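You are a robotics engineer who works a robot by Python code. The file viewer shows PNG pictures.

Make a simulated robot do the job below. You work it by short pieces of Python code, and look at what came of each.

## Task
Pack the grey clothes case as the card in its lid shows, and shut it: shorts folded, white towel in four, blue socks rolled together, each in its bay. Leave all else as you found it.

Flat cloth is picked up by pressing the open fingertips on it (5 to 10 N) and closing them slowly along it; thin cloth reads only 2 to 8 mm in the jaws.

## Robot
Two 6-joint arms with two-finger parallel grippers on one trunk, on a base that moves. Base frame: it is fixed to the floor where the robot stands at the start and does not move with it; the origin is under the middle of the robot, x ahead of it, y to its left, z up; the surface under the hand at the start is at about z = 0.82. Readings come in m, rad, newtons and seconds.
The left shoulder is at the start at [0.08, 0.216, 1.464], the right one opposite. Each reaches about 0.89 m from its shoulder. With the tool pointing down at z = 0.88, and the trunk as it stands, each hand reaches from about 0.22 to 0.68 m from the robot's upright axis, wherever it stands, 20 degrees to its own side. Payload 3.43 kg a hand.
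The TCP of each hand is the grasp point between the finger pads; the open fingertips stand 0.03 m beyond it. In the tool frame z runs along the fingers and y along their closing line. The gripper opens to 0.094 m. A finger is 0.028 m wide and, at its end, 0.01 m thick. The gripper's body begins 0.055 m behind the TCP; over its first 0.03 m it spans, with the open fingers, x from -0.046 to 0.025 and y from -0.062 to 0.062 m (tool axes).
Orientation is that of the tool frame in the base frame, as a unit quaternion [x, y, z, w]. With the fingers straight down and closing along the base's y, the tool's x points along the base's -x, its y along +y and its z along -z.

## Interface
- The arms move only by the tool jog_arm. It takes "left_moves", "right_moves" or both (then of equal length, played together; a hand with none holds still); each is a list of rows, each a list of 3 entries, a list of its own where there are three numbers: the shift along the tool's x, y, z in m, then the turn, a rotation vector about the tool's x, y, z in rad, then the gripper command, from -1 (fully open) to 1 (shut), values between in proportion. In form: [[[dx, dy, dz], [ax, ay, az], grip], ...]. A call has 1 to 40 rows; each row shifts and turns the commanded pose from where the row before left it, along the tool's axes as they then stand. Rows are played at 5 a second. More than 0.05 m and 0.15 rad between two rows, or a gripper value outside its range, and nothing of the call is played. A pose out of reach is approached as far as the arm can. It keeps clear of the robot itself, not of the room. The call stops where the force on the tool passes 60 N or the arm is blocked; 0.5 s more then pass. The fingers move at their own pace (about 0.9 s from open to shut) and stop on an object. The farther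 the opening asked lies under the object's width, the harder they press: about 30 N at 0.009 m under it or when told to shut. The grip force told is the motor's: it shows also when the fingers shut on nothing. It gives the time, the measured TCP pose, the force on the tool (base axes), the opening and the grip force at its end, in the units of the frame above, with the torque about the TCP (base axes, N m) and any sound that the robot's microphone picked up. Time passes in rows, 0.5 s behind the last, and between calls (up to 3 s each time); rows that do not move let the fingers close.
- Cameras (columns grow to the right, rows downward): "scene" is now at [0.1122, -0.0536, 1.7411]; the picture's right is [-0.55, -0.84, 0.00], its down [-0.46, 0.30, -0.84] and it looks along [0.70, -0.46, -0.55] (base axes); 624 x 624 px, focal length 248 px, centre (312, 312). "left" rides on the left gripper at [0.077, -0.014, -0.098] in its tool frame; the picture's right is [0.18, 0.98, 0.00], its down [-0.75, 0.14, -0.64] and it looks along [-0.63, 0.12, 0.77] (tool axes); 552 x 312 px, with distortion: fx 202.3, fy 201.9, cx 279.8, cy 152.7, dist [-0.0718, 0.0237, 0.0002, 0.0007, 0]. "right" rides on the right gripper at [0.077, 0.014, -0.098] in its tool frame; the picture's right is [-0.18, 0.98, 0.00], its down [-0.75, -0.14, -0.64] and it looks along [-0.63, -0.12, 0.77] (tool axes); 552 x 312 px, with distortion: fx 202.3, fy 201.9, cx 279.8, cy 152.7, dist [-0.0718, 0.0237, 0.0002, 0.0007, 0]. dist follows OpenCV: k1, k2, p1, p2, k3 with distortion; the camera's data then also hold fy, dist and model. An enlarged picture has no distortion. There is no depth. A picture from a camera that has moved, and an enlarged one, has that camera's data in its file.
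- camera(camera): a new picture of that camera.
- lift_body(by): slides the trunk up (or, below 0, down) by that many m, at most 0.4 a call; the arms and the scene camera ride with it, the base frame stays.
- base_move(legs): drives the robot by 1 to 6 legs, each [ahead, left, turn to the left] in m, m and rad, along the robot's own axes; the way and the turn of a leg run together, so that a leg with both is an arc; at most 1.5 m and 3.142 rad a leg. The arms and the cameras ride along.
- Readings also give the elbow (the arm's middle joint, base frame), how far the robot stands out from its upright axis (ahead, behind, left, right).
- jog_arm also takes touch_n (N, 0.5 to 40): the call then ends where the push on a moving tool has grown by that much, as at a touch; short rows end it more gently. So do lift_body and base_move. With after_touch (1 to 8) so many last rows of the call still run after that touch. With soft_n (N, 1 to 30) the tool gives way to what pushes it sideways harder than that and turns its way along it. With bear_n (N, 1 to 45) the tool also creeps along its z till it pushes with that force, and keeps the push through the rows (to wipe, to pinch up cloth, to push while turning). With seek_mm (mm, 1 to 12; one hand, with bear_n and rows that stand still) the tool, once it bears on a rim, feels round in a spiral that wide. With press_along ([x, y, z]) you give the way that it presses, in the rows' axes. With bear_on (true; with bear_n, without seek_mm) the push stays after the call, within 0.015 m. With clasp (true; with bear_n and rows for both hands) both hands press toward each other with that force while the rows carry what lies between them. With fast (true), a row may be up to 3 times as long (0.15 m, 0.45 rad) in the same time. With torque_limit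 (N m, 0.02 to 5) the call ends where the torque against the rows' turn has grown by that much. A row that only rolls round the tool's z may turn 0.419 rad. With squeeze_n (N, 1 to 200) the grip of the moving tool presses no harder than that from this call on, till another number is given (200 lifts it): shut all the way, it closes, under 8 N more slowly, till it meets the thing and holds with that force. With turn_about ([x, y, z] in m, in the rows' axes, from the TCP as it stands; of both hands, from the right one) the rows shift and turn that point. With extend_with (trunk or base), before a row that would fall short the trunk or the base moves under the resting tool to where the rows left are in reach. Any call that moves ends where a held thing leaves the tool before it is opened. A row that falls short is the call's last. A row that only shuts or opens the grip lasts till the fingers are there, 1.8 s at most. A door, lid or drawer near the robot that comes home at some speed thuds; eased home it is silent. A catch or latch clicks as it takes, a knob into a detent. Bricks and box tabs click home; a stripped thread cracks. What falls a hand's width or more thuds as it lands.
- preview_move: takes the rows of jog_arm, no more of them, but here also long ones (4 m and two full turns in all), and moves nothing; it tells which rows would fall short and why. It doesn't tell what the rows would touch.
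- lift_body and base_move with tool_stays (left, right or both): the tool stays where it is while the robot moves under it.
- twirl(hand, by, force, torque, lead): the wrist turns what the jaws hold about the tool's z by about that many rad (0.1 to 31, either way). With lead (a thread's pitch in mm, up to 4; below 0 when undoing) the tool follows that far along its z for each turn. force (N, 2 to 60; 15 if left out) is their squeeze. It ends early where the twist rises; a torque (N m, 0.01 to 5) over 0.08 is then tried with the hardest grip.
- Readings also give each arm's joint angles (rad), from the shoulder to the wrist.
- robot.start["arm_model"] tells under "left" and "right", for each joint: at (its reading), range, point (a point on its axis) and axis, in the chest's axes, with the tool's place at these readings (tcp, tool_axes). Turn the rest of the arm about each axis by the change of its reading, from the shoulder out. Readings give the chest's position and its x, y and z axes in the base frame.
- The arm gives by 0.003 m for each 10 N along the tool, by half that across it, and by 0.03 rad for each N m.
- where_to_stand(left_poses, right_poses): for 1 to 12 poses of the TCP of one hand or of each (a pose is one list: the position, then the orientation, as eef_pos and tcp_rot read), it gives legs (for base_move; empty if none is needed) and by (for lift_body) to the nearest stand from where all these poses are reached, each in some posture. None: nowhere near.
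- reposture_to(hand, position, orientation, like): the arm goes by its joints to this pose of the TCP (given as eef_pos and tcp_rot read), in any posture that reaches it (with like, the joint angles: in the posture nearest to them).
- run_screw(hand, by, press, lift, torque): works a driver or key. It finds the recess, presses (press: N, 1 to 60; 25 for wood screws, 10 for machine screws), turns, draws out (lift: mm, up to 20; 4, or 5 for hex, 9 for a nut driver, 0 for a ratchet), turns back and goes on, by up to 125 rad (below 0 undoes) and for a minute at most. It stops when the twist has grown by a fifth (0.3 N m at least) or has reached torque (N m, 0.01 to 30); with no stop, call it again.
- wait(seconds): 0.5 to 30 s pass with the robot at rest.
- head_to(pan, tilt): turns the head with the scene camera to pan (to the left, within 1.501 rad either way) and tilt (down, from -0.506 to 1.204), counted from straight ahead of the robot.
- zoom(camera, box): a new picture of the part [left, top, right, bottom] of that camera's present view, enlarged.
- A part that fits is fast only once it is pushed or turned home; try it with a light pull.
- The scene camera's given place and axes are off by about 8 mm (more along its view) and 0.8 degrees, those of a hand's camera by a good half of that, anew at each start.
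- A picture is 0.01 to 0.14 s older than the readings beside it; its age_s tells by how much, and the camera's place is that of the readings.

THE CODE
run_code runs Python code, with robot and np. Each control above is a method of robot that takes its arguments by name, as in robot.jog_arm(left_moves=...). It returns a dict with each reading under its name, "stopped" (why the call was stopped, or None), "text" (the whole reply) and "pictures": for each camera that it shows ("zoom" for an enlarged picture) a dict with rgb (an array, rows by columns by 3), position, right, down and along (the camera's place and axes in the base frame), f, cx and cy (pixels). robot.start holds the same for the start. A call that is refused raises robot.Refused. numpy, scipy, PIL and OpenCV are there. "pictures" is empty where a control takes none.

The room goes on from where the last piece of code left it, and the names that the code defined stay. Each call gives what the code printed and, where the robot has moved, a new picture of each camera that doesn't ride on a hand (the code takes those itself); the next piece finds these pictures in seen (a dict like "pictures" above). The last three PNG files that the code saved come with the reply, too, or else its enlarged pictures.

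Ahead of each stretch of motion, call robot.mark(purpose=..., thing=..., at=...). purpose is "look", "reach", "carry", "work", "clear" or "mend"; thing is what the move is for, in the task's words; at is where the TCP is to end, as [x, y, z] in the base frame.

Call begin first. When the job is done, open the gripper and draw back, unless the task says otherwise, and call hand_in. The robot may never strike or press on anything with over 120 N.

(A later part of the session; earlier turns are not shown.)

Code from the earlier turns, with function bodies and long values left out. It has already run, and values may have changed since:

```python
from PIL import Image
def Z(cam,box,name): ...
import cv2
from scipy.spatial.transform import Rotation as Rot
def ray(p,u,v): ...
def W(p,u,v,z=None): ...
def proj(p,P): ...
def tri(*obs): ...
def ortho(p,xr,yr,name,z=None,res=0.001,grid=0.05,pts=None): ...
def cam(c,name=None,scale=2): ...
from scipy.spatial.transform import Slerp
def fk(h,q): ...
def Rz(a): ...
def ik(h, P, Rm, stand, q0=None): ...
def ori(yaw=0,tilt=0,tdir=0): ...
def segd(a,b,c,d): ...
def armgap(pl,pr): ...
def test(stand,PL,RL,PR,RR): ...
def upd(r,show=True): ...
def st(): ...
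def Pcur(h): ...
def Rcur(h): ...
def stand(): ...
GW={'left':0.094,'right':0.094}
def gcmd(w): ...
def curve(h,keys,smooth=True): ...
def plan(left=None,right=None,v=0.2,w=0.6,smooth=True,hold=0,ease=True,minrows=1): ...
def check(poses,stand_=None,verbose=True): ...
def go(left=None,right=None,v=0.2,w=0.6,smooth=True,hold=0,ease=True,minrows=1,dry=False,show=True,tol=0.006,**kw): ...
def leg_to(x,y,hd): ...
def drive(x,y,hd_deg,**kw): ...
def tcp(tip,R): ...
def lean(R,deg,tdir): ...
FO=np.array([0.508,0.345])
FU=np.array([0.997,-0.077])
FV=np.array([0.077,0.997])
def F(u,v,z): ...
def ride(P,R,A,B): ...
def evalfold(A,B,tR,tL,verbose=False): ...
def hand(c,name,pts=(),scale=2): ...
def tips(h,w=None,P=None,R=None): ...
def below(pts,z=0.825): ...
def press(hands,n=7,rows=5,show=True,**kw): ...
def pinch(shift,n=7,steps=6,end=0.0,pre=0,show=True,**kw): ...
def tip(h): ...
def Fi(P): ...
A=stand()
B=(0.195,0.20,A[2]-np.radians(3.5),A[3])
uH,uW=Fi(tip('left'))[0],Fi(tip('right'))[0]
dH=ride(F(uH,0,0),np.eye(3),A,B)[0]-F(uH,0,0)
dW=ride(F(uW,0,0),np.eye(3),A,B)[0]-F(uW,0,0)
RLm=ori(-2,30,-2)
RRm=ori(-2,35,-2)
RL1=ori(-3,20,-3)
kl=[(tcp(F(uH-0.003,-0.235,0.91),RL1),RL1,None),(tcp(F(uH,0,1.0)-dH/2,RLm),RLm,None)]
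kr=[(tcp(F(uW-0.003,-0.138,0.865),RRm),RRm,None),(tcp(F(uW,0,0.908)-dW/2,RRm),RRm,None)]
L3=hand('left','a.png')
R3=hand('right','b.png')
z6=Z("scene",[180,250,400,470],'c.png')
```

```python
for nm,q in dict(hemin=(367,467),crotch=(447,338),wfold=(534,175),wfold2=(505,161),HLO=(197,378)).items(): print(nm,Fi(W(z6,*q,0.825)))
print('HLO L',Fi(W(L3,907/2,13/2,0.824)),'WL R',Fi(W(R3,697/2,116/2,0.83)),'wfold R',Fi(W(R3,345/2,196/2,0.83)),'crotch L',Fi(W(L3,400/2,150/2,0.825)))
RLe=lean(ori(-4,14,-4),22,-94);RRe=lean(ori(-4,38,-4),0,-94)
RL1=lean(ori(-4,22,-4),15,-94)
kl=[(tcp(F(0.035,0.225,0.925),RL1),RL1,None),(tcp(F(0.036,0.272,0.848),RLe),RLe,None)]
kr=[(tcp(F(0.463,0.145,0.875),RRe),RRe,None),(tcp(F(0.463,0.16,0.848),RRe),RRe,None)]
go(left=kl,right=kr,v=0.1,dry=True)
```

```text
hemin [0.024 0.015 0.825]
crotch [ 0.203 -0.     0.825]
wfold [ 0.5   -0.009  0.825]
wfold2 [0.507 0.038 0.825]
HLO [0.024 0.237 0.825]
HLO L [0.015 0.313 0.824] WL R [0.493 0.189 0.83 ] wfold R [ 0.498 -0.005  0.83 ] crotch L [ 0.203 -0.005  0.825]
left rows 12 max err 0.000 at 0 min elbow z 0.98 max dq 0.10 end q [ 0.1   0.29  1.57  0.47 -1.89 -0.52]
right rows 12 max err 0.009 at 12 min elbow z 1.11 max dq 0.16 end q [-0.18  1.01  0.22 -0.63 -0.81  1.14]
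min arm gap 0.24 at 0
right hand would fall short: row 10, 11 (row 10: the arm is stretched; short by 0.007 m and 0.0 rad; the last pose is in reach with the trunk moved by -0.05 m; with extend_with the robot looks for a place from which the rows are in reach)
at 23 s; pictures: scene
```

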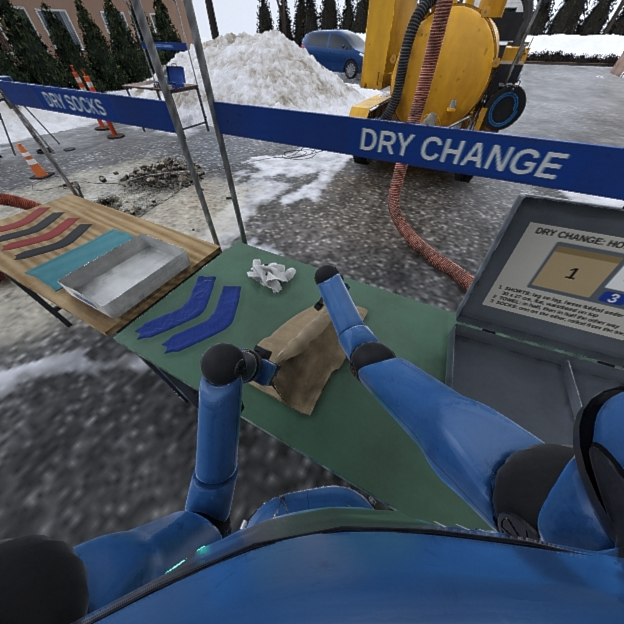

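```python
upd(robot.lift_body(by=-0.035),False)
RLe=lean(ori(-4,16,-4),20,-94);RRe=lean(ori(-4,38,-4),4,-94)
kl=[(tcp(F(0.034,0.22,0.915),RL1),RL1,None),(tcp(F(0.035,0.27,0.848),RLe),RLe,None)]
kr=[(tcp(F(0.461,0.14,0.862),RRe),RRe,None),(tcp(F(0.463,0.152,0.852),RRe),RRe,None)]
go(left=kl,right=kr,v=0.1,dry=True)
go(left=kl,right=kr,v=0.1)
print(Fi(tip('left')),Fi(tip('right')))
L3=hand('left','a.png');R3=hand('right','b.png')
z6=Z("scene",[180,250,400,470],'c.png')
```

```text
left rows 11 max err 0.000 at 6 min elbow z 0.95 max dq 0.08 end q [ 0.09  0.28  1.7   0.48 -1.95 -0.47]
right rows 11 max err 0.000 at 8 min elbow z 1.07 max dq 0.07 end q [-0.19  0.99  0.38 -0.61 -1.01  1.02]
min arm gap 0.24 at 0
every row is in reach
t 27.9 stopped: None | base [0.1945, 0.2039, 0.548] chest z 1.3048
  left [0.558 0.623 0.875] z-axis [ 0.25 -0.35 -0.9 ] F [0.6, -1.6, 1.1] w 0.0106 gf 27.7 q [ 0.09  0.29  1.69  0.48 -1.94 -0.48]
  right [0.962 0.463 0.875] z-axis [ 0.61 -0.1  -0.79] F [1.0, 2.2, -1.3] w 0.0067 gf 6.7 q [-0.19  1.09  0.16 -0.66 -0.91  1.11]
[0.037 0.271 0.848] [0.462 0.151 0.851]
at 28 s; pictures: scene, a.png, b.png, c.png
```

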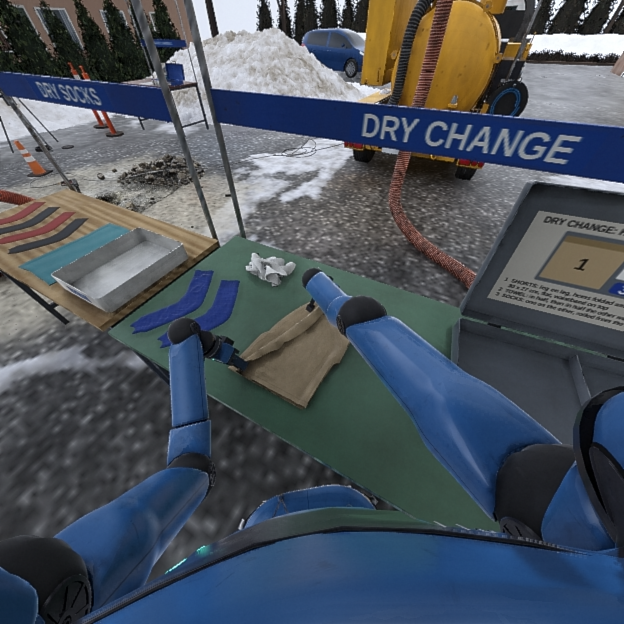

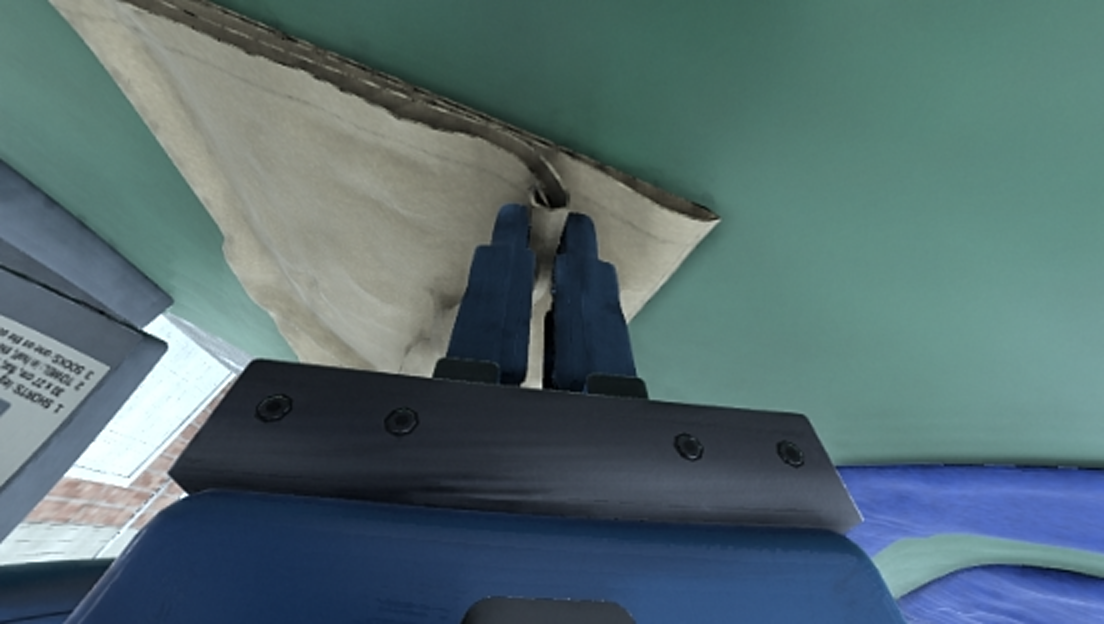

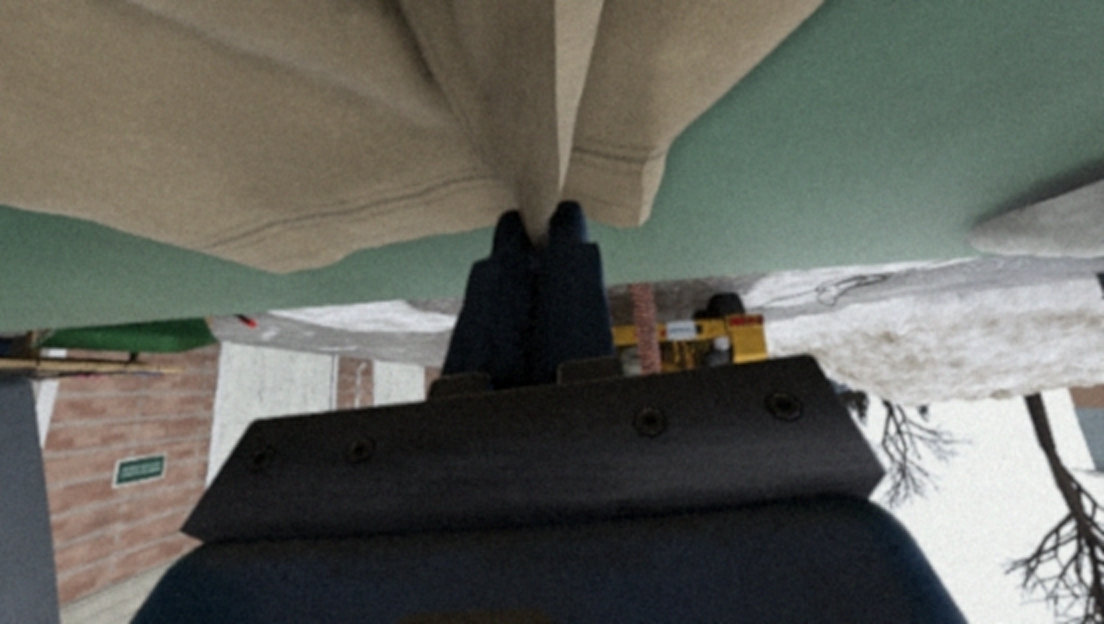

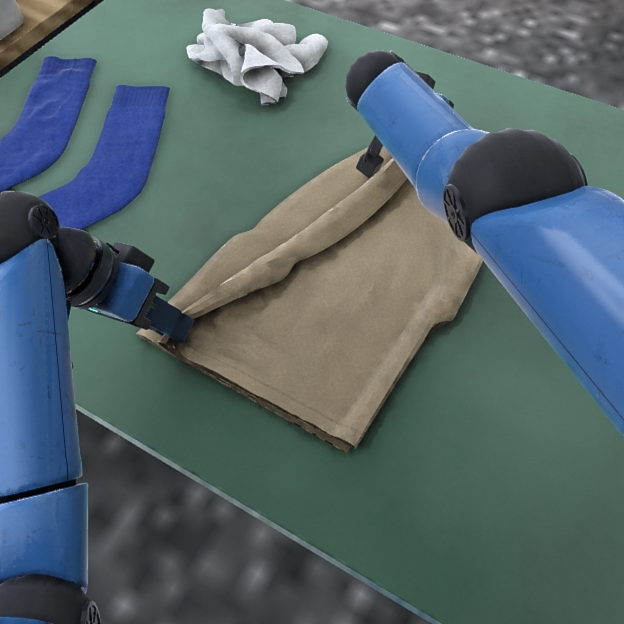

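```python
robot.mark(purpose="clear",thing="shorts",at=F(0.036,0.285,0.87).tolist())
RLo=ori(-4,16,-4);RRo=ori(-4,38,-4)
go(left=[(tcp(F(0.036,0.285,0.842),RLo),RLo,0.08)],right=[(tcp(F(0.461,0.154,0.846),RRo),RRo,0.08)],v=0.05,hold=2)
L3=hand('left','a.png');R3=hand('right','b.png')
z6=Z("scene",[200,270,370,440],'c.png')
```

```text
t 30.3 stopped: None | base [0.1945, 0.2039, 0.548] chest z 1.3045
  left [0.558 0.627 0.87 ] z-axis [ 0.27 -0.02 -0.96] F [-0.9, -0.2, 2.0] w 0.0797 gf 0.1 q [-0.02  0.2   1.84  0.16 -1.81 -0.54]
  right [0.963 0.465 0.87 ] z-axis [ 0.61 -0.04 -0.79] F [0.2, 2.2, -2.0] w 0.08 gf 0.1 q [-0.18  0.95  0.45 -0.56 -0.97  1.02]
at 30 s; pictures: scene, a.png, b.png, c.png
```

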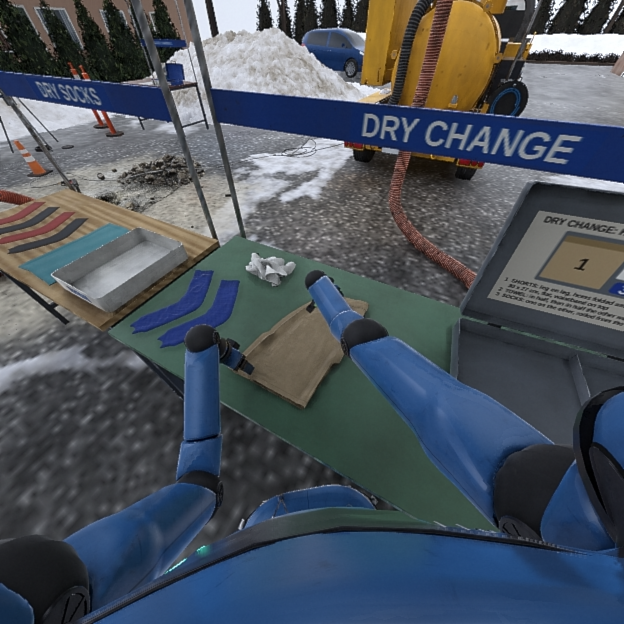

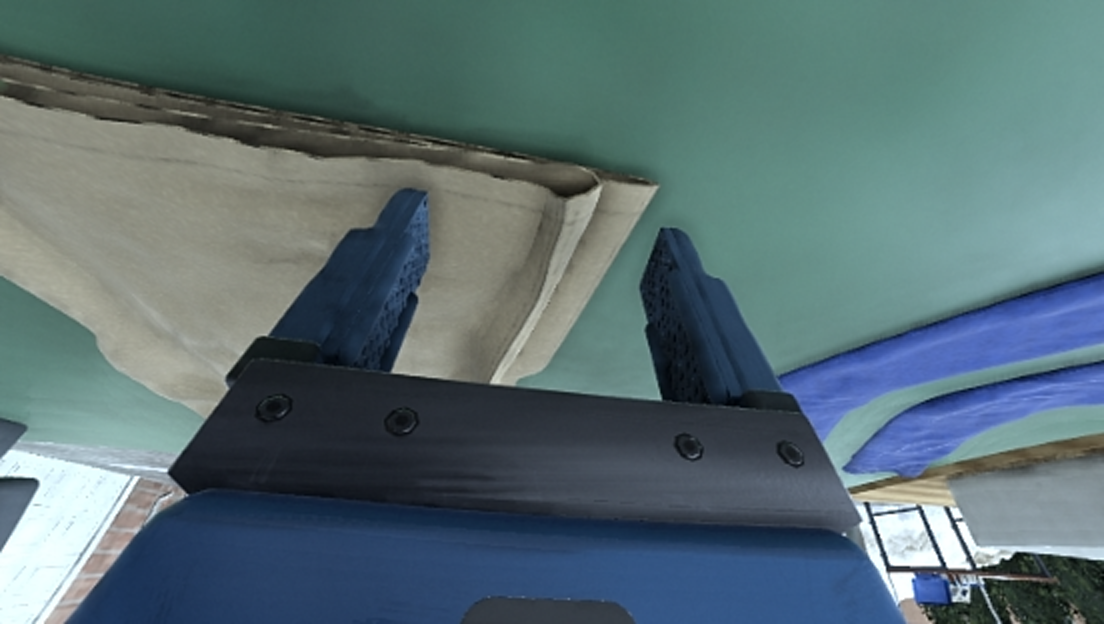

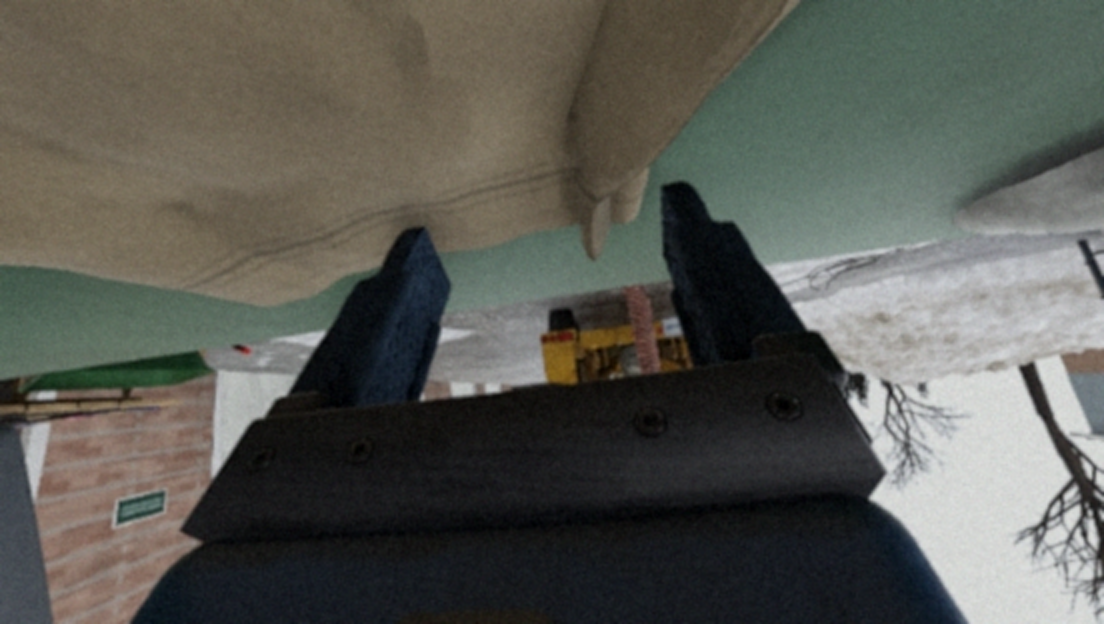

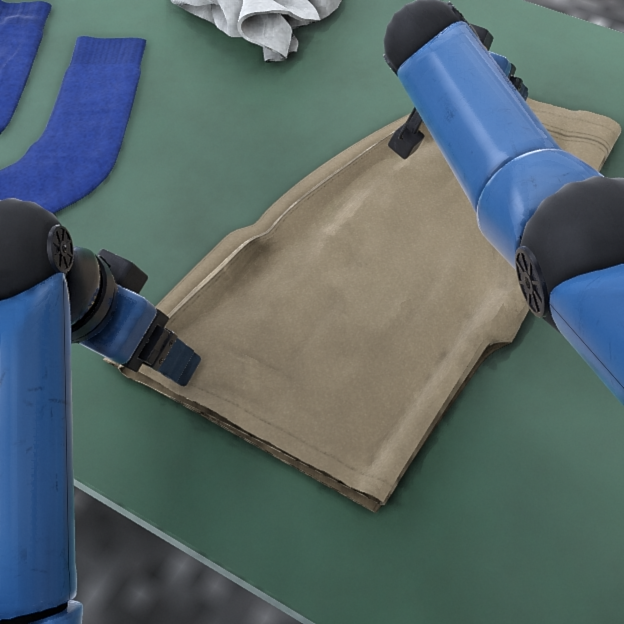

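```python
robot.mark(purpose="work",thing="shorts",at=F(0.036,0.37,0.865).tolist())
go(left=[(Pcur('left')+[0,0,-0.005],None,None)],right=[(Pcur('right')+[0,0,-0.003],None,None)],v=0.05,show=False)
b=stand();drive(b[0]+0.085*FV[0],b[1]+0.085*FV[1],np.degrees(b[2]))
L3=hand('left','a.png');R3=hand('right','b.png')
z6=Z("scene",[220,270,400,450],'c.png')
```

```text
t 32.7 stopped: None | base [0.1998, 0.2869, 0.545] chest z 1.3044
  left [0.564 0.712 0.865] z-axis [ 0.27 -0.02 -0.96] F [0.4, -1.0, 1.9] w 0.0797 gf 0.1 q [-0.02  0.19  1.83  0.16 -1.79 -0.54]
  right [0.97  0.55  0.866] z-axis [ 0.61 -0.04 -0.79] F [1.2, 2.1, -1.4] w 0.08 gf 0.2 q [-0.18  0.96  0.42 -0.56 -0.96  1.03]
at 33 s; pictures: scene, a.png, b.png, c.png
```

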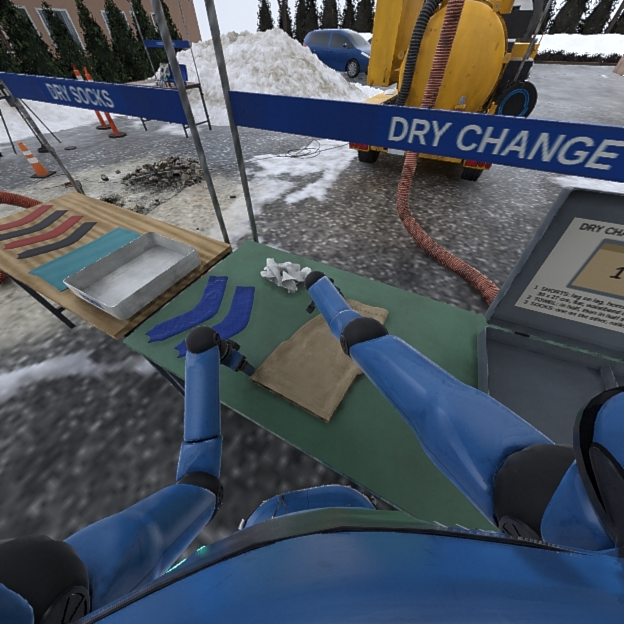

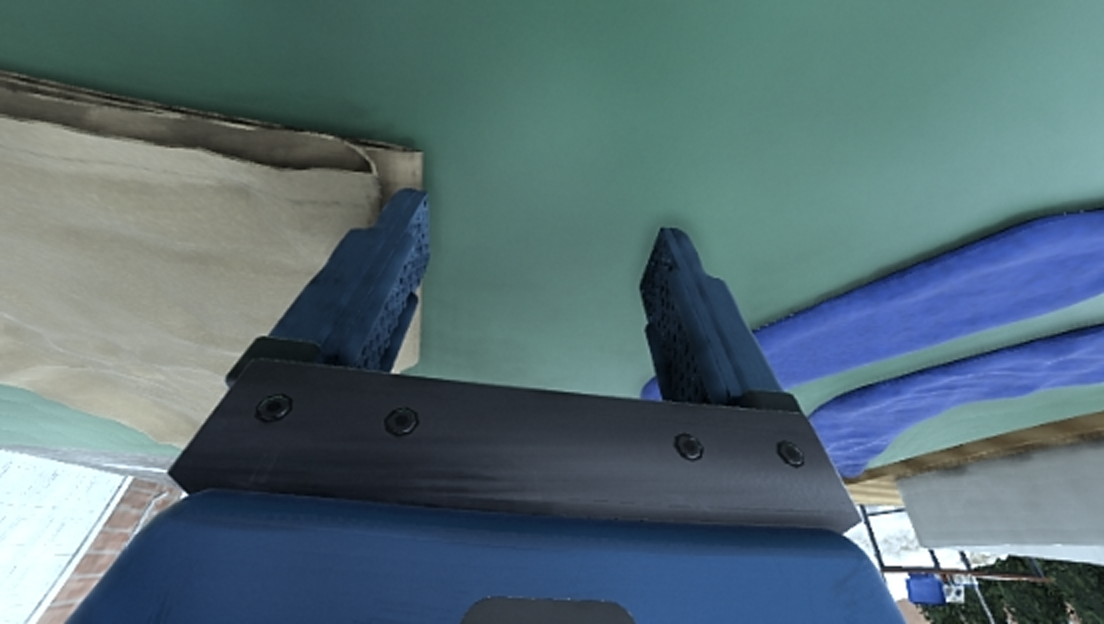

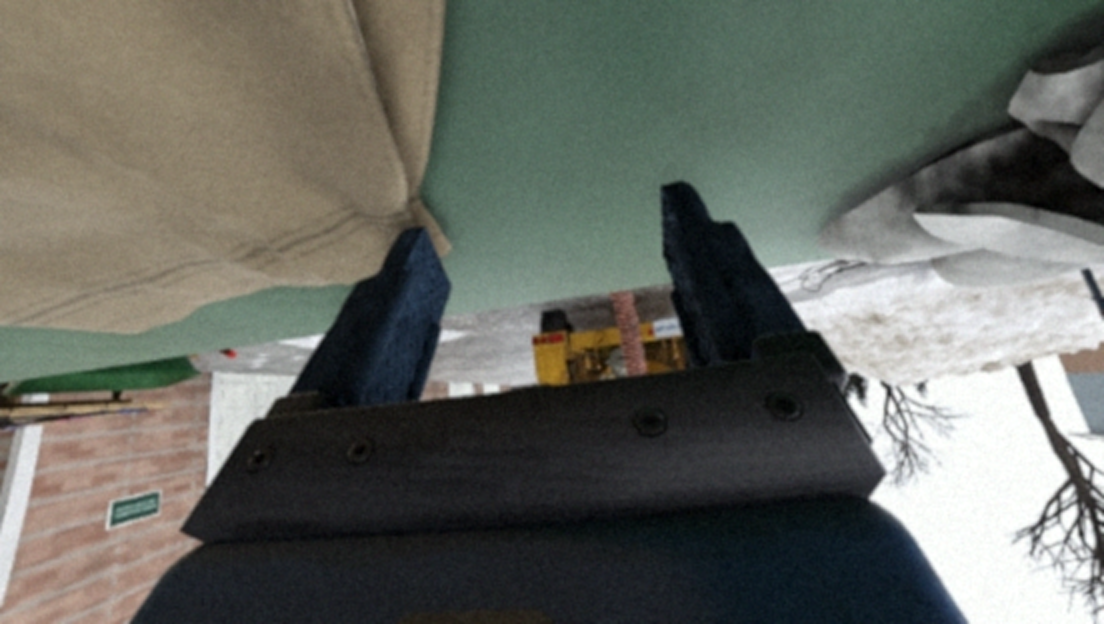

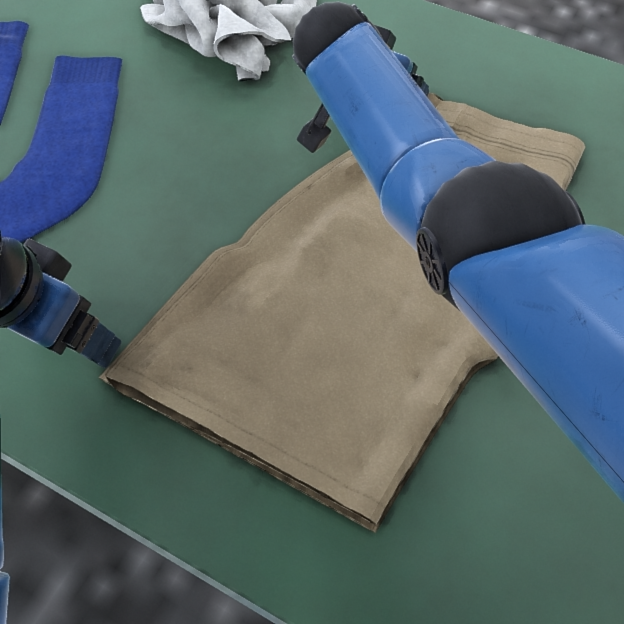

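```python
robot.mark(purpose="reach",thing="shorts",at=F(0.478,0.17,0.855).tolist())
b=stand()
def RB(x,y,z,b=None):
    b=stand() if b is None else b
    return np.r_[np.array(b[:2])+Rz(b[2])[:2,:2]@np.array([x,y]),z]
hd=np.degrees(b[2])
kl=[(Pcur('left')+[0.005,0.005,0.04],None,None),(RB(0.57,0.16,0.99),ori(-88,12,hd),0.058)]
kr=[(Pcur('right')+[0,0.005,0.04],None,None),(RB(0.69,-0.12,0.99),ori(hd+88,10,hd),0.058)]
go(left=kl,right=kr,w=0.7,dry=True)
go(left=kl,right=kr,w=0.7)
L4=hand('left','a.png');R4=hand('right','b.png')
```

```text
left rows 19 max err 0.024 at 16 min elbow z 0.96 max dq 0.09 end q [-0.12  0.41  1.9  -0.03 -2.01 -1.97]
right rows 19 max err 0.000 at 16 min elbow z 1.08 max dq 0.18 end q [-0.16  0.79  1.26 -0.03 -1.88 -1.38]
min arm gap 0.30 at 19
left hand would fall short: row 6, 7, 8, 9, 10, 12, 14 (row 6: joint 5 at its end (1 is at the shoulder); short by 0.006 m and 0.052 rad; the last pose is in reach with the trunk moved by 0.05 m; with extend_with the robot looks for a place from which the rows are in reach)
left rows 19 max err 0.024 at 16 min elbow z 0.96 max dq 0.09 end q [-0.12  0.41  1.9  -0.03 -2.01 -1.97]
right rows 19 max err 0.000 at 16 min elbow z 1.08 max dq 0.18 end q [-0.16  0.79  1.26 -0.03 -1.88 -1.38]
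min arm gap 0.30 at 19
Traceback (most recent call last):
  File "code24", line 10, in <module>
    go(left=kl,right=kr,w=0.7)
    ~~^^^^^^^^^^^^^^^^^^^^^^^^
  File "code10", line 71, in go
    check(poses);raise Exception('out of reach by my model')
                 ^^^^^^^^^^^^^^^^^^^^^^^^^^^^^^^^^^^^^^^^^^^
Exception: out of reach by my model
at 33 s; pictures: scene
```

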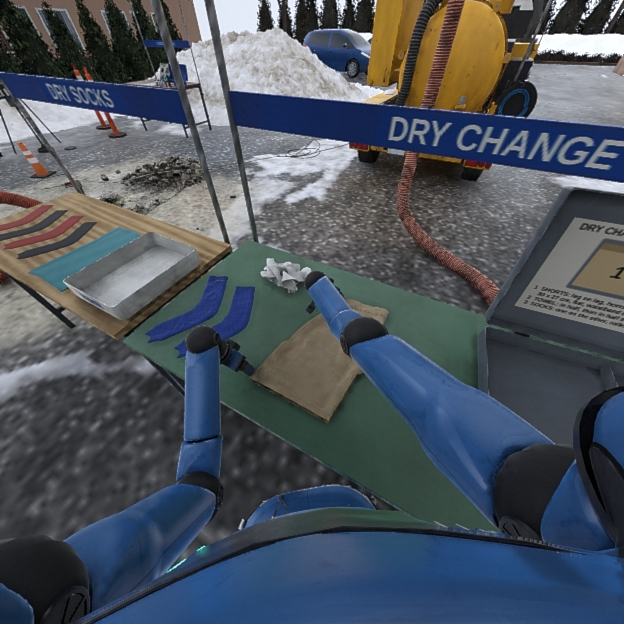

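```python
kl=[(Pcur('left')+[0.02,0.005,0.035],None,None),(RB(0.63,0.14,0.95),ori(-85,10,hd),0.058)]
kr=[(Pcur('right')+[0,0.005,0.035],None,None),(RB(0.70,-0.12,0.95),ori(hd+88,8,hd),0.058)]
go(left=kl,right=kr,w=0.7,dry=True)
go(left=kl,right=kr,w=0.7)
L4=hand('left','a.png');R4=hand('right','b.png')
```

```text
left rows 19 max err 0.000 at 2 min elbow z 0.96 max dq 0.08 end q [-0.15  0.58  1.53 -0.03 -1.94 -1.89]
right rows 19 max err 0.000 at 18 min elbow z 1.08 max dq 0.18 end q [-0.16  0.81  1.1  -0.02 -1.77 -1.38]
min arm gap 0.27 at 19
every row is in reach
t 37.2 stopped: None | base [0.1997, 0.2865, 0.545] chest z 1.3045
  left [0.666 0.733 0.95 ] z-axis [ 0.15  0.09 -0.98] F [-1.1, -1.2, 0.4] w 0.057 gf 0.1 q [-0.15  0.58  1.53 -0.03 -1.94 -1.89]
  right [0.861 0.546 0.95 ] z-axis [ 0.11  0.08 -0.99] F [2.0, 2.8, -1.0] w 0.0579 gf 0.1 q [-0.16  0.81  1.11 -0.02 -1.78 -1.38]
at 37 s; pictures: scene, a.png, b.png
```

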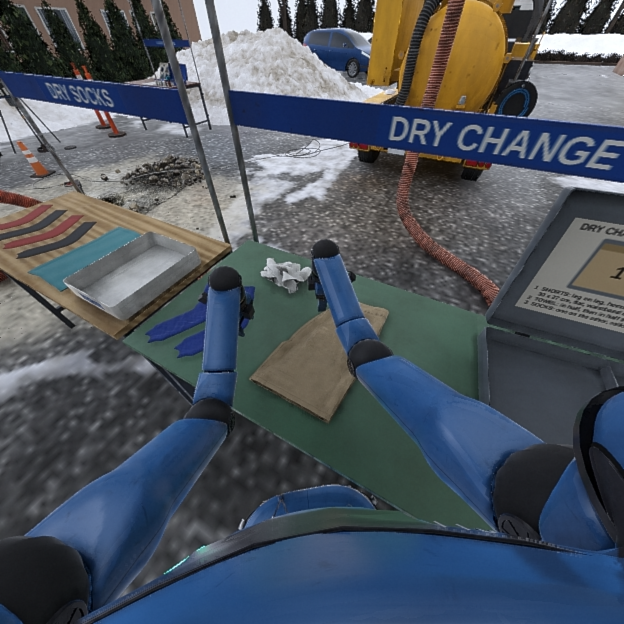

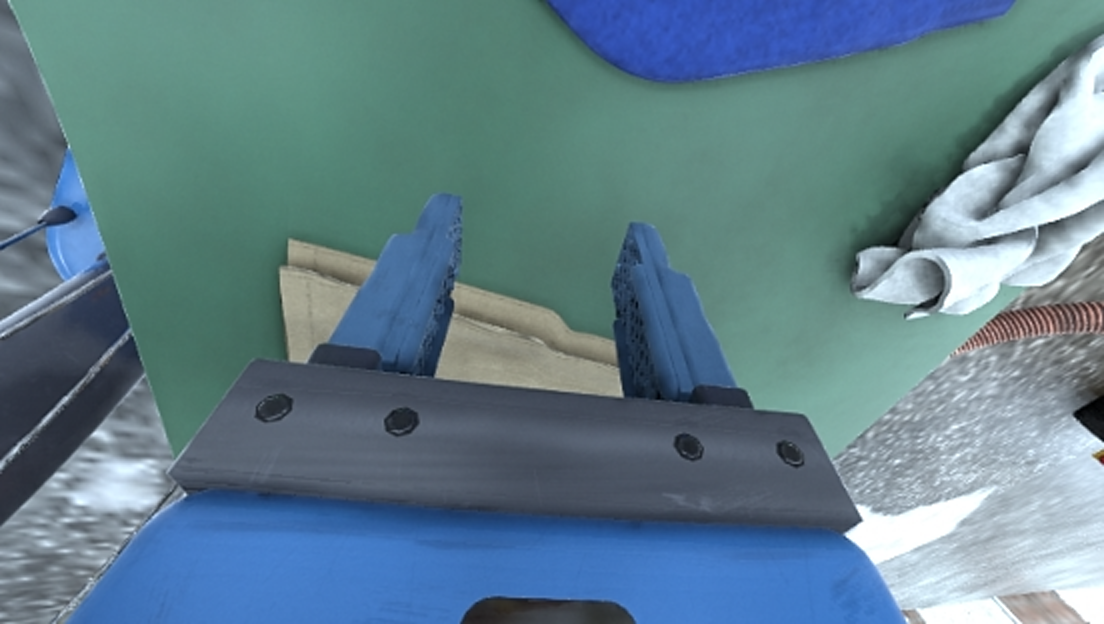

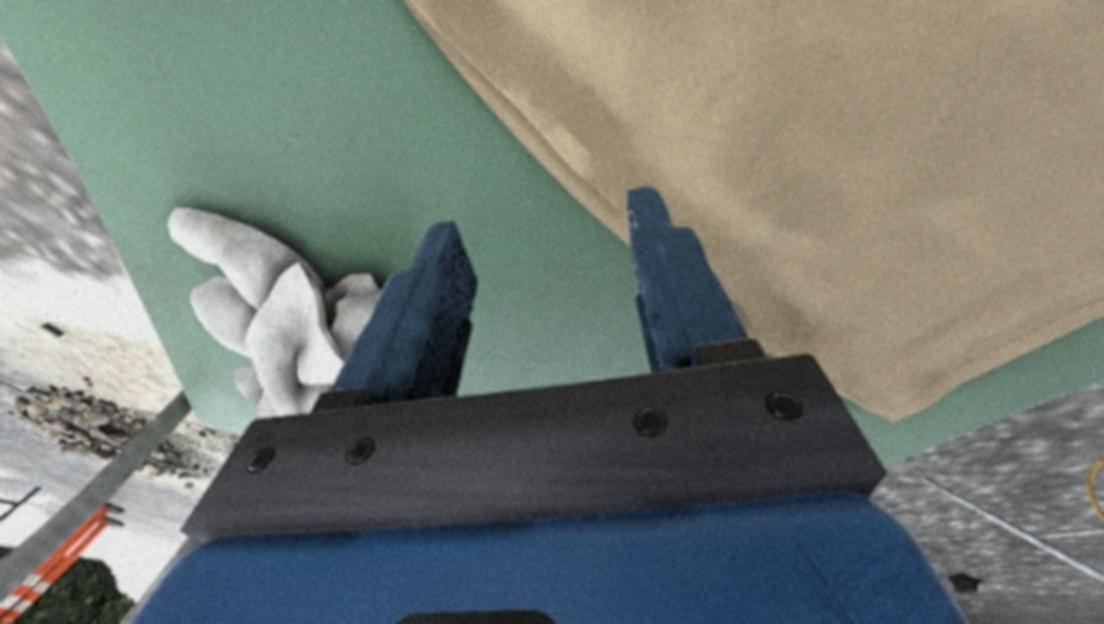

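```python
b=stand()
def toR(P): return np.r_[Rz(-b[2])[:2,:2]@(np.array(P[:2])-np.array(b[:2])),P[2]]
for q in [(2,524),(138,377),(2,460),(128,330),(2,322),(106,264)]:
    o,d=ray(L4,q[0]/2,q[1]/2);o2=toR(o);d2=Rz(-b[2])@d
    print(q,[ (o2+d2*(x-o2[0])/d2[0]).round(2) for x in (0.1,0.0,-0.1)])
print('table edge',Fi(W(L4,4,0)),Fi(W(L4,84,228)))
a=ortho(seen['scene'],(0.4,1.15),(0.2,0.95),'a.png',z=0.828)
```

```text
(2, 524) [array([ 0.1 , -0.  ,  0.81]), array([ 0.  , -0.04,  0.77]), array([-0.1 , -0.09,  0.73])]
(138, 377) [array([0.1 , 0.  , 0.65]), array([ 0.  , -0.04,  0.57]), array([-0.1 , -0.08,  0.5 ])]
(2, 460) [array([0.1 , 0.03, 0.77]), array([ 0.  , -0.  ,  0.72]), array([-0.1 , -0.04,  0.67])]
(128, 330) [array([0.1 , 0.04, 0.61]), array([0.  , 0.01, 0.52]), array([-0.1 , -0.02,  0.44])]
(2, 322) [array([0.1 , 0.12, 0.67]), array([0. , 0.1, 0.6]), array([-0.1 ,  0.08,  0.53])]
(106, 264) [array([0.1 , 0.11, 0.55]), array([0.  , 0.09, 0.46]), array([-0.1 ,  0.08,  0.37])]
table edge [-0.084  0.404  0.82 ] [-0.088  0.09   0.82 ]
at 37 s; pictures: a.png
```

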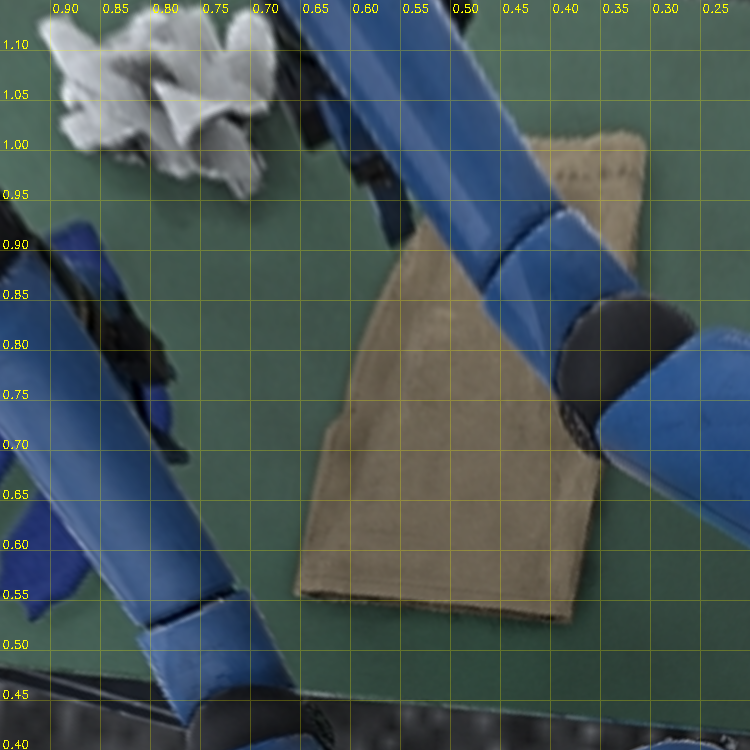

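```python
HD=-4.4
Bf=(*F(-0.243,0.10,0)[:2],np.radians(HD),1.135)
RLw=lean(lean(ori(HD-90),5,HD+180),12,HD-90);RRw=lean(lean(ori(HD+90),5,HD+180),12,HD+90)
test(Bf,tcp(F(0.476,0.17,0.824),RLw),RLw,tcp(F(0.478,0.025,0.824),RRw),RRw)
test(Bf,tcp(F(0.476,0.17,0.865),RLw),RLw,tcp(F(0.478,0.025,0.865),RRw),RRw)
b=stand()
dz=b[3]-Bf[3]
pl,rl=ride(tcp(F(0.47,0.175,0.872+dz),RLw),RLw,Bf,b);pr,rr=ride(tcp(F(0.47,0.025,0.872+dz),RRw),RRw,Bf,b)
go(left=[(pl,rl,None)],right=[(pr,rr,None)],dry=True)
```

```text
(np.float64(0.273429), np.float64(0.46341099999999996), np.float64(-0.07679448708775051), 1.135) errL 0.000 errR 0.000 gap 0.16 elbow z 1.03 1.03
    [-0.146  1.169  0.     0.596  0.226 -1.817 -1.384] [-0.138  1.179  0.     0.576  0.225 -1.809 -1.395]
(np.float64(0.273429), np.float64(0.46341099999999996), np.float64(-0.07679448708775051), 1.135) errL 0.000 errR 0.000 gap 0.16 elbow z 1.04 1.04
    [-0.146  1.205  0.     0.651  0.232 -1.905 -1.362] [-0.138  1.213  0.     0.633  0.231 -1.898 -1.373]
left rows 6 max err 0.005 at 3 min elbow z 1.02 max dq 0.18 end q [-0.14  1.17  0.74  0.24 -1.96 -1.35]
right rows 6 max err 0.000 at 0 min elbow z 1.08 max dq 0.10 end q [-0.14  1.17  0.74  0.24 -1.96 -1.36]
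min arm gap 0.16 at 6
left hand would fall short: row 3, 4, 5 (row 3: joint 5 at its end (1 is at the shoulder); short by 0.021 m and 0.07 rad; another posture of the arm reaches the last pose; with extend_with the robot looks for a place from which the rows are in reach)
at 37 s; pictures: scene
```

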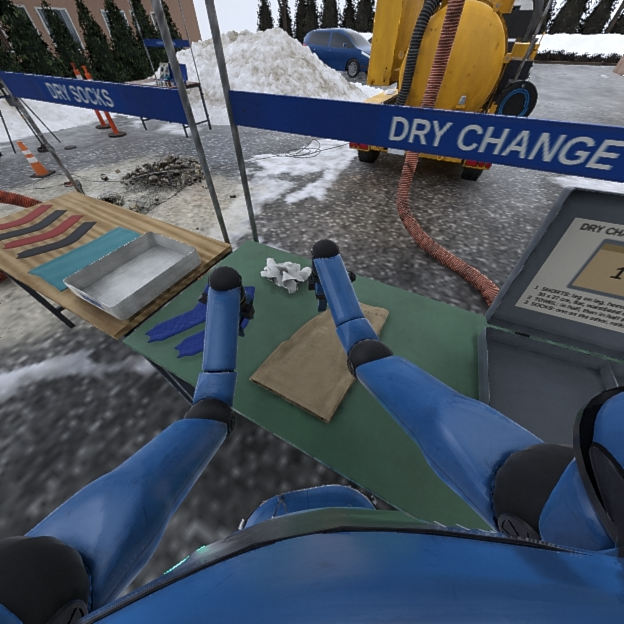

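```python
RLh=lean(ori(HD-90),12,HD-90);RRh=lean(ori(HD+90),12,HD+90)
pl,rl=ride(tcp(F(0.48,0.175,0.872+dz),RLh),RLh,Bf,b);pr,rr=ride(tcp(F(0.48,0.025,0.872+dz),RRh),RRh,Bf,b)
def mid(h,p,r,f,fz):
    P=Pcur(h);q=P+(p-P)*f;q[2]=P[2]+(p[2]-P[2])*fz
    return (q,Slerp([0,1],Rot.from_matrix([Rcur(h),r]))(f*0.7).as_matrix(),None)
kl=[mid('left',pl,rl,0.65,0.4),(pl,rl,None)];kr=[mid('right',pr,rr,0.65,0.4),(pr,rr,None)]
def safe(left=None,right=None,**kw):
    pk={k:kw[k] for k in('v','w','smooth','hold','ease','minrows') if k in kw}
    out,poses=plan(left,right,**pk);n=len(next(iter(out.values())))
    t=robot.preview_move(**{k:x[:40] for k,x in out.items()})['text']
    if 'every row is in reach' not in t:
        check(poses);print(t);raise Exception('not played')
    return go(left,right,tol=0.012,**kw)
safe(kl,kr,show=False)
P=F(-0.275,0.10,0);drive(P[0],P[1],HD)
upd(robot.lift_body(by=-dz))
L4=hand('left','a.png',below(tips('left'),0.83));R4=hand('right','b.png',below(tips('right'),0.83))
```

```text
t 41.5 stopped: None | base [0.2429, 0.4629, -0.083] chest z 1.3044
  left [0.972 0.485 1.07 ] z-axis [-0.02 -0.21 -0.98] F [-2.5, 0.0, 0.1] w 0.057 gf 0.0 q [-0.14  1.13  0.84  0.22 -1.93 -1.34]
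  right [0.958 0.324 1.071] z-axis [ 0.01  0.2  -0.98] F [2.1, 0.9, 0.7] w 0.0579 gf 0.0 q [-0.14  1.12  0.85  0.22 -1.94 -1.34]
t 44.1 stopped: None | base [0.2429, 0.463, -0.083] chest z 1.136
  left [0.971 0.485 0.903] z-axis [-0.02 -0.21 -0.98] F [-0.6, 0.5, 1.1] w 0.057 gf 0.0 q [-0.14  1.13  0.83  0.22 -1.93 -1.35]
  right [0.957 0.324 0.903] z-axis [ 0.02  0.2  -0.98] F [3.3, 0.4, 0.5] w 0.0579 gf 0.0 q [-0.14  1.12  0.85  0.22 -1.94 -1.34]
at 44 s; pictures: scene, a.png, b.png
```

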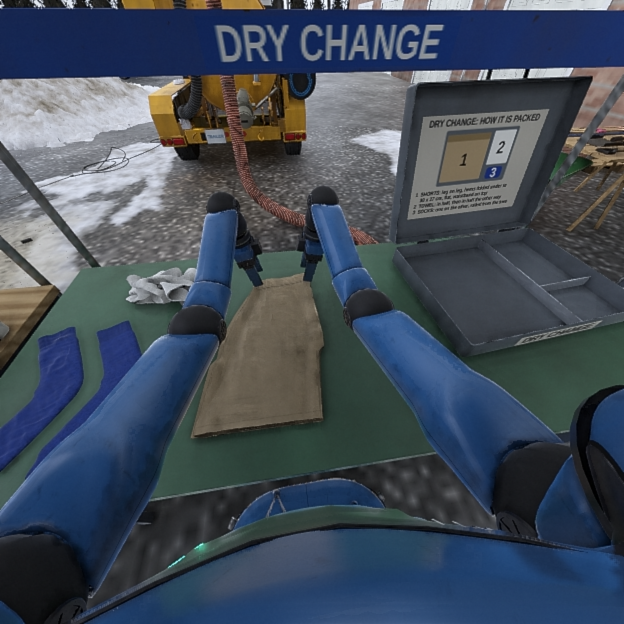

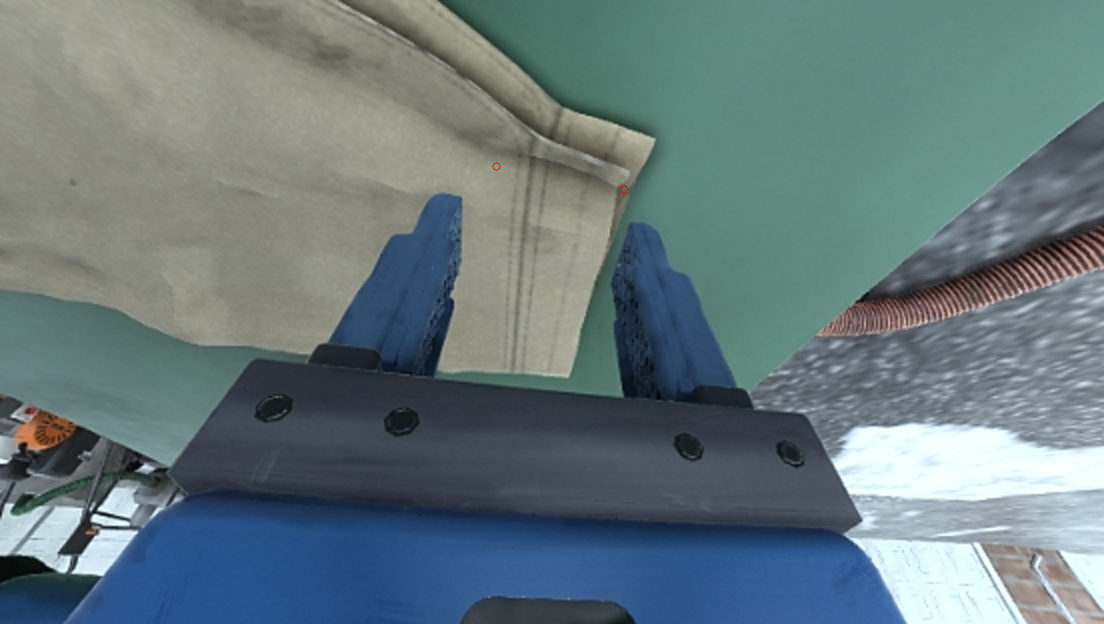

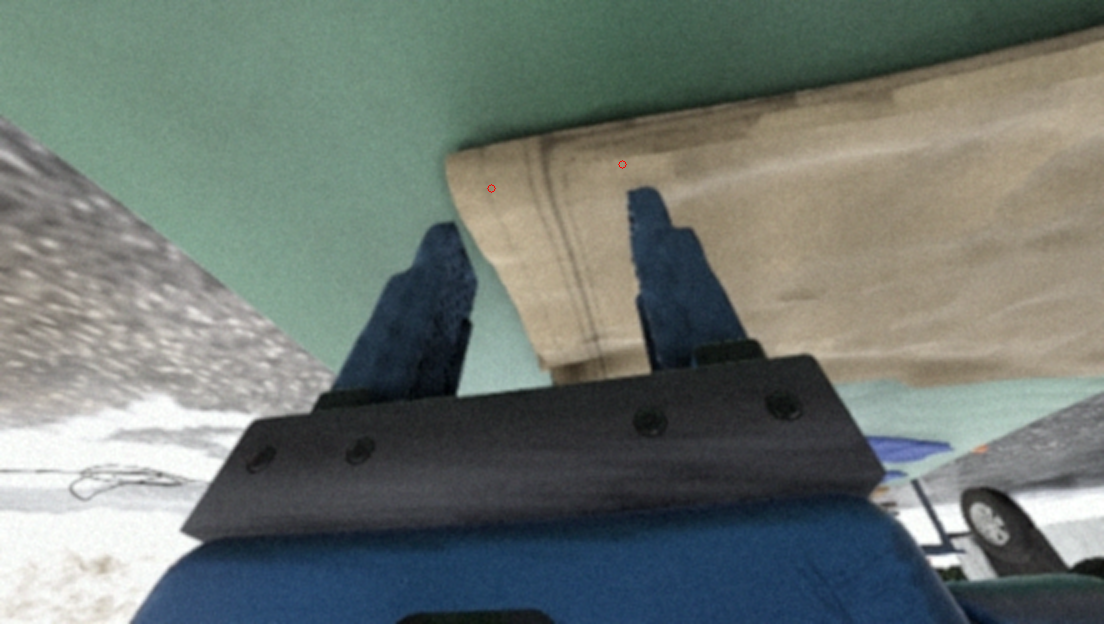

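```python
CO={'left':0.0055,'right':0.004}
def fix(p,c):
    p=dict(p)
    if c in CO: p['position']=np.array(p['position'])+CO[c]*np.array(p['right'])
    return p
def hand(c,name,pts=(),scale=2):
    p=fix(robot.camera(camera=c)['pictures'][c],c)
    im=cv2.resize(p['rgb'],None,fx=scale,fy=scale,interpolation=cv2.INTER_CUBIC)
    for q in pts:
        u,v=proj(p,q)*scale
        if abs(u)<5000 and abs(v)<5000: cv2.circle(im,(int(u),int(v)),4,(255,0,0),1)
    if name: Image.fromarray(im).save(name)
    return p
L4=hand('left',None);R4=hand('right',None)
def W2(p,u,v,z=None): return W(p,u/2,v/2,z)
print('L lower corner',Fi(W2(L4,655,139,0.824)),'upper corner',Fi(W2(L4,630,172,0.84)),'edge',Fi(W2(L4,612,240,0.828)))
print('R fold corner',Fi(W2(R4,447,157,0.832)),'edge',Fi(W2(R4,457,212,0.835)))
X,e=tri((L4,570/2,377/2),(R4,447/2,157/2));print(Fi(X),e)
X,e=tri((L4,630/2,172/2),(R4,541/2,362/2));print(Fi(X),e)
print([Fi(t) for t in tips('left')],[Fi(t) for t in tips('right')])
```

```text
L lower corner [0.491 0.193 0.824] upper corner [0.482 0.185 0.84 ] edge [0.488 0.138 0.828]
R fold corner [0.487 0.    0.832] edge [0.492 0.026 0.835]
[0.49  0.001 0.833] [0.003338023343435271, 0.0033380233434353373]
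[0.487 0.177 0.827] [0.0014354886479982921, 0.0014354886479987703]
[array([0.422, 0.169, 0.873]), array([0.479, 0.169, 0.873])] [array([0.478, 0.02 , 0.873]), array([0.421, 0.02 , 0.873])]
at 44 s; pictures: none, as the robot has not moved
```

```python
upd(robot.base_move(legs=[[0.024,0,0]]),False)
RLw=lean(lean(ori(HD-90),5,HD+180),8,HD-90);RRw=lean(lean(ori(HD+90),5,HD+180),8,HD+90)
safe([(tcp(F(0.470,0.163,0.862),RLw),RLw,None),(tcp(F(0.470,0.161,0.836),RLw),RLw,None)],[(tcp(F(0.471,0.022,0.862),RRw),RRw,None),(tcp(F(0.471,0.023,0.836),RRw),RRw,None)],v=0.08,show=False)
press(['left','right'],9,7)
print([Fi(t) for t in tips('left')],[Fi(t) for t in tips('right')])
L4=hand('left','a.png');R4=hand('right','b.png')
```

```text
t 48.5 stopped: None | base [0.2676, 0.466, -0.085] chest z 1.136
  left [0.991 0.474 0.855] z-axis [-0.09 -0.13 -0.99] F [-3.0, -0.8, 9.7] w 0.0566 gf 0.0 q [-0.18  1.18  0.59  0.16 -1.82 -1.36]
  right [0.98  0.327 0.855] z-axis [-0.07  0.14 -0.99] F [1.4, 0.9, 2.8] w 0.0579 gf 0.4 q [-0.17  1.19  0.56  0.16 -1.81 -1.38]
[array([0.441, 0.162, 0.827]), array([0.497, 0.161, 0.823])] [array([0.498, 0.023, 0.823]), array([0.44 , 0.023, 0.828])]
at 48 s; pictures: scene, a.png, b.png
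```

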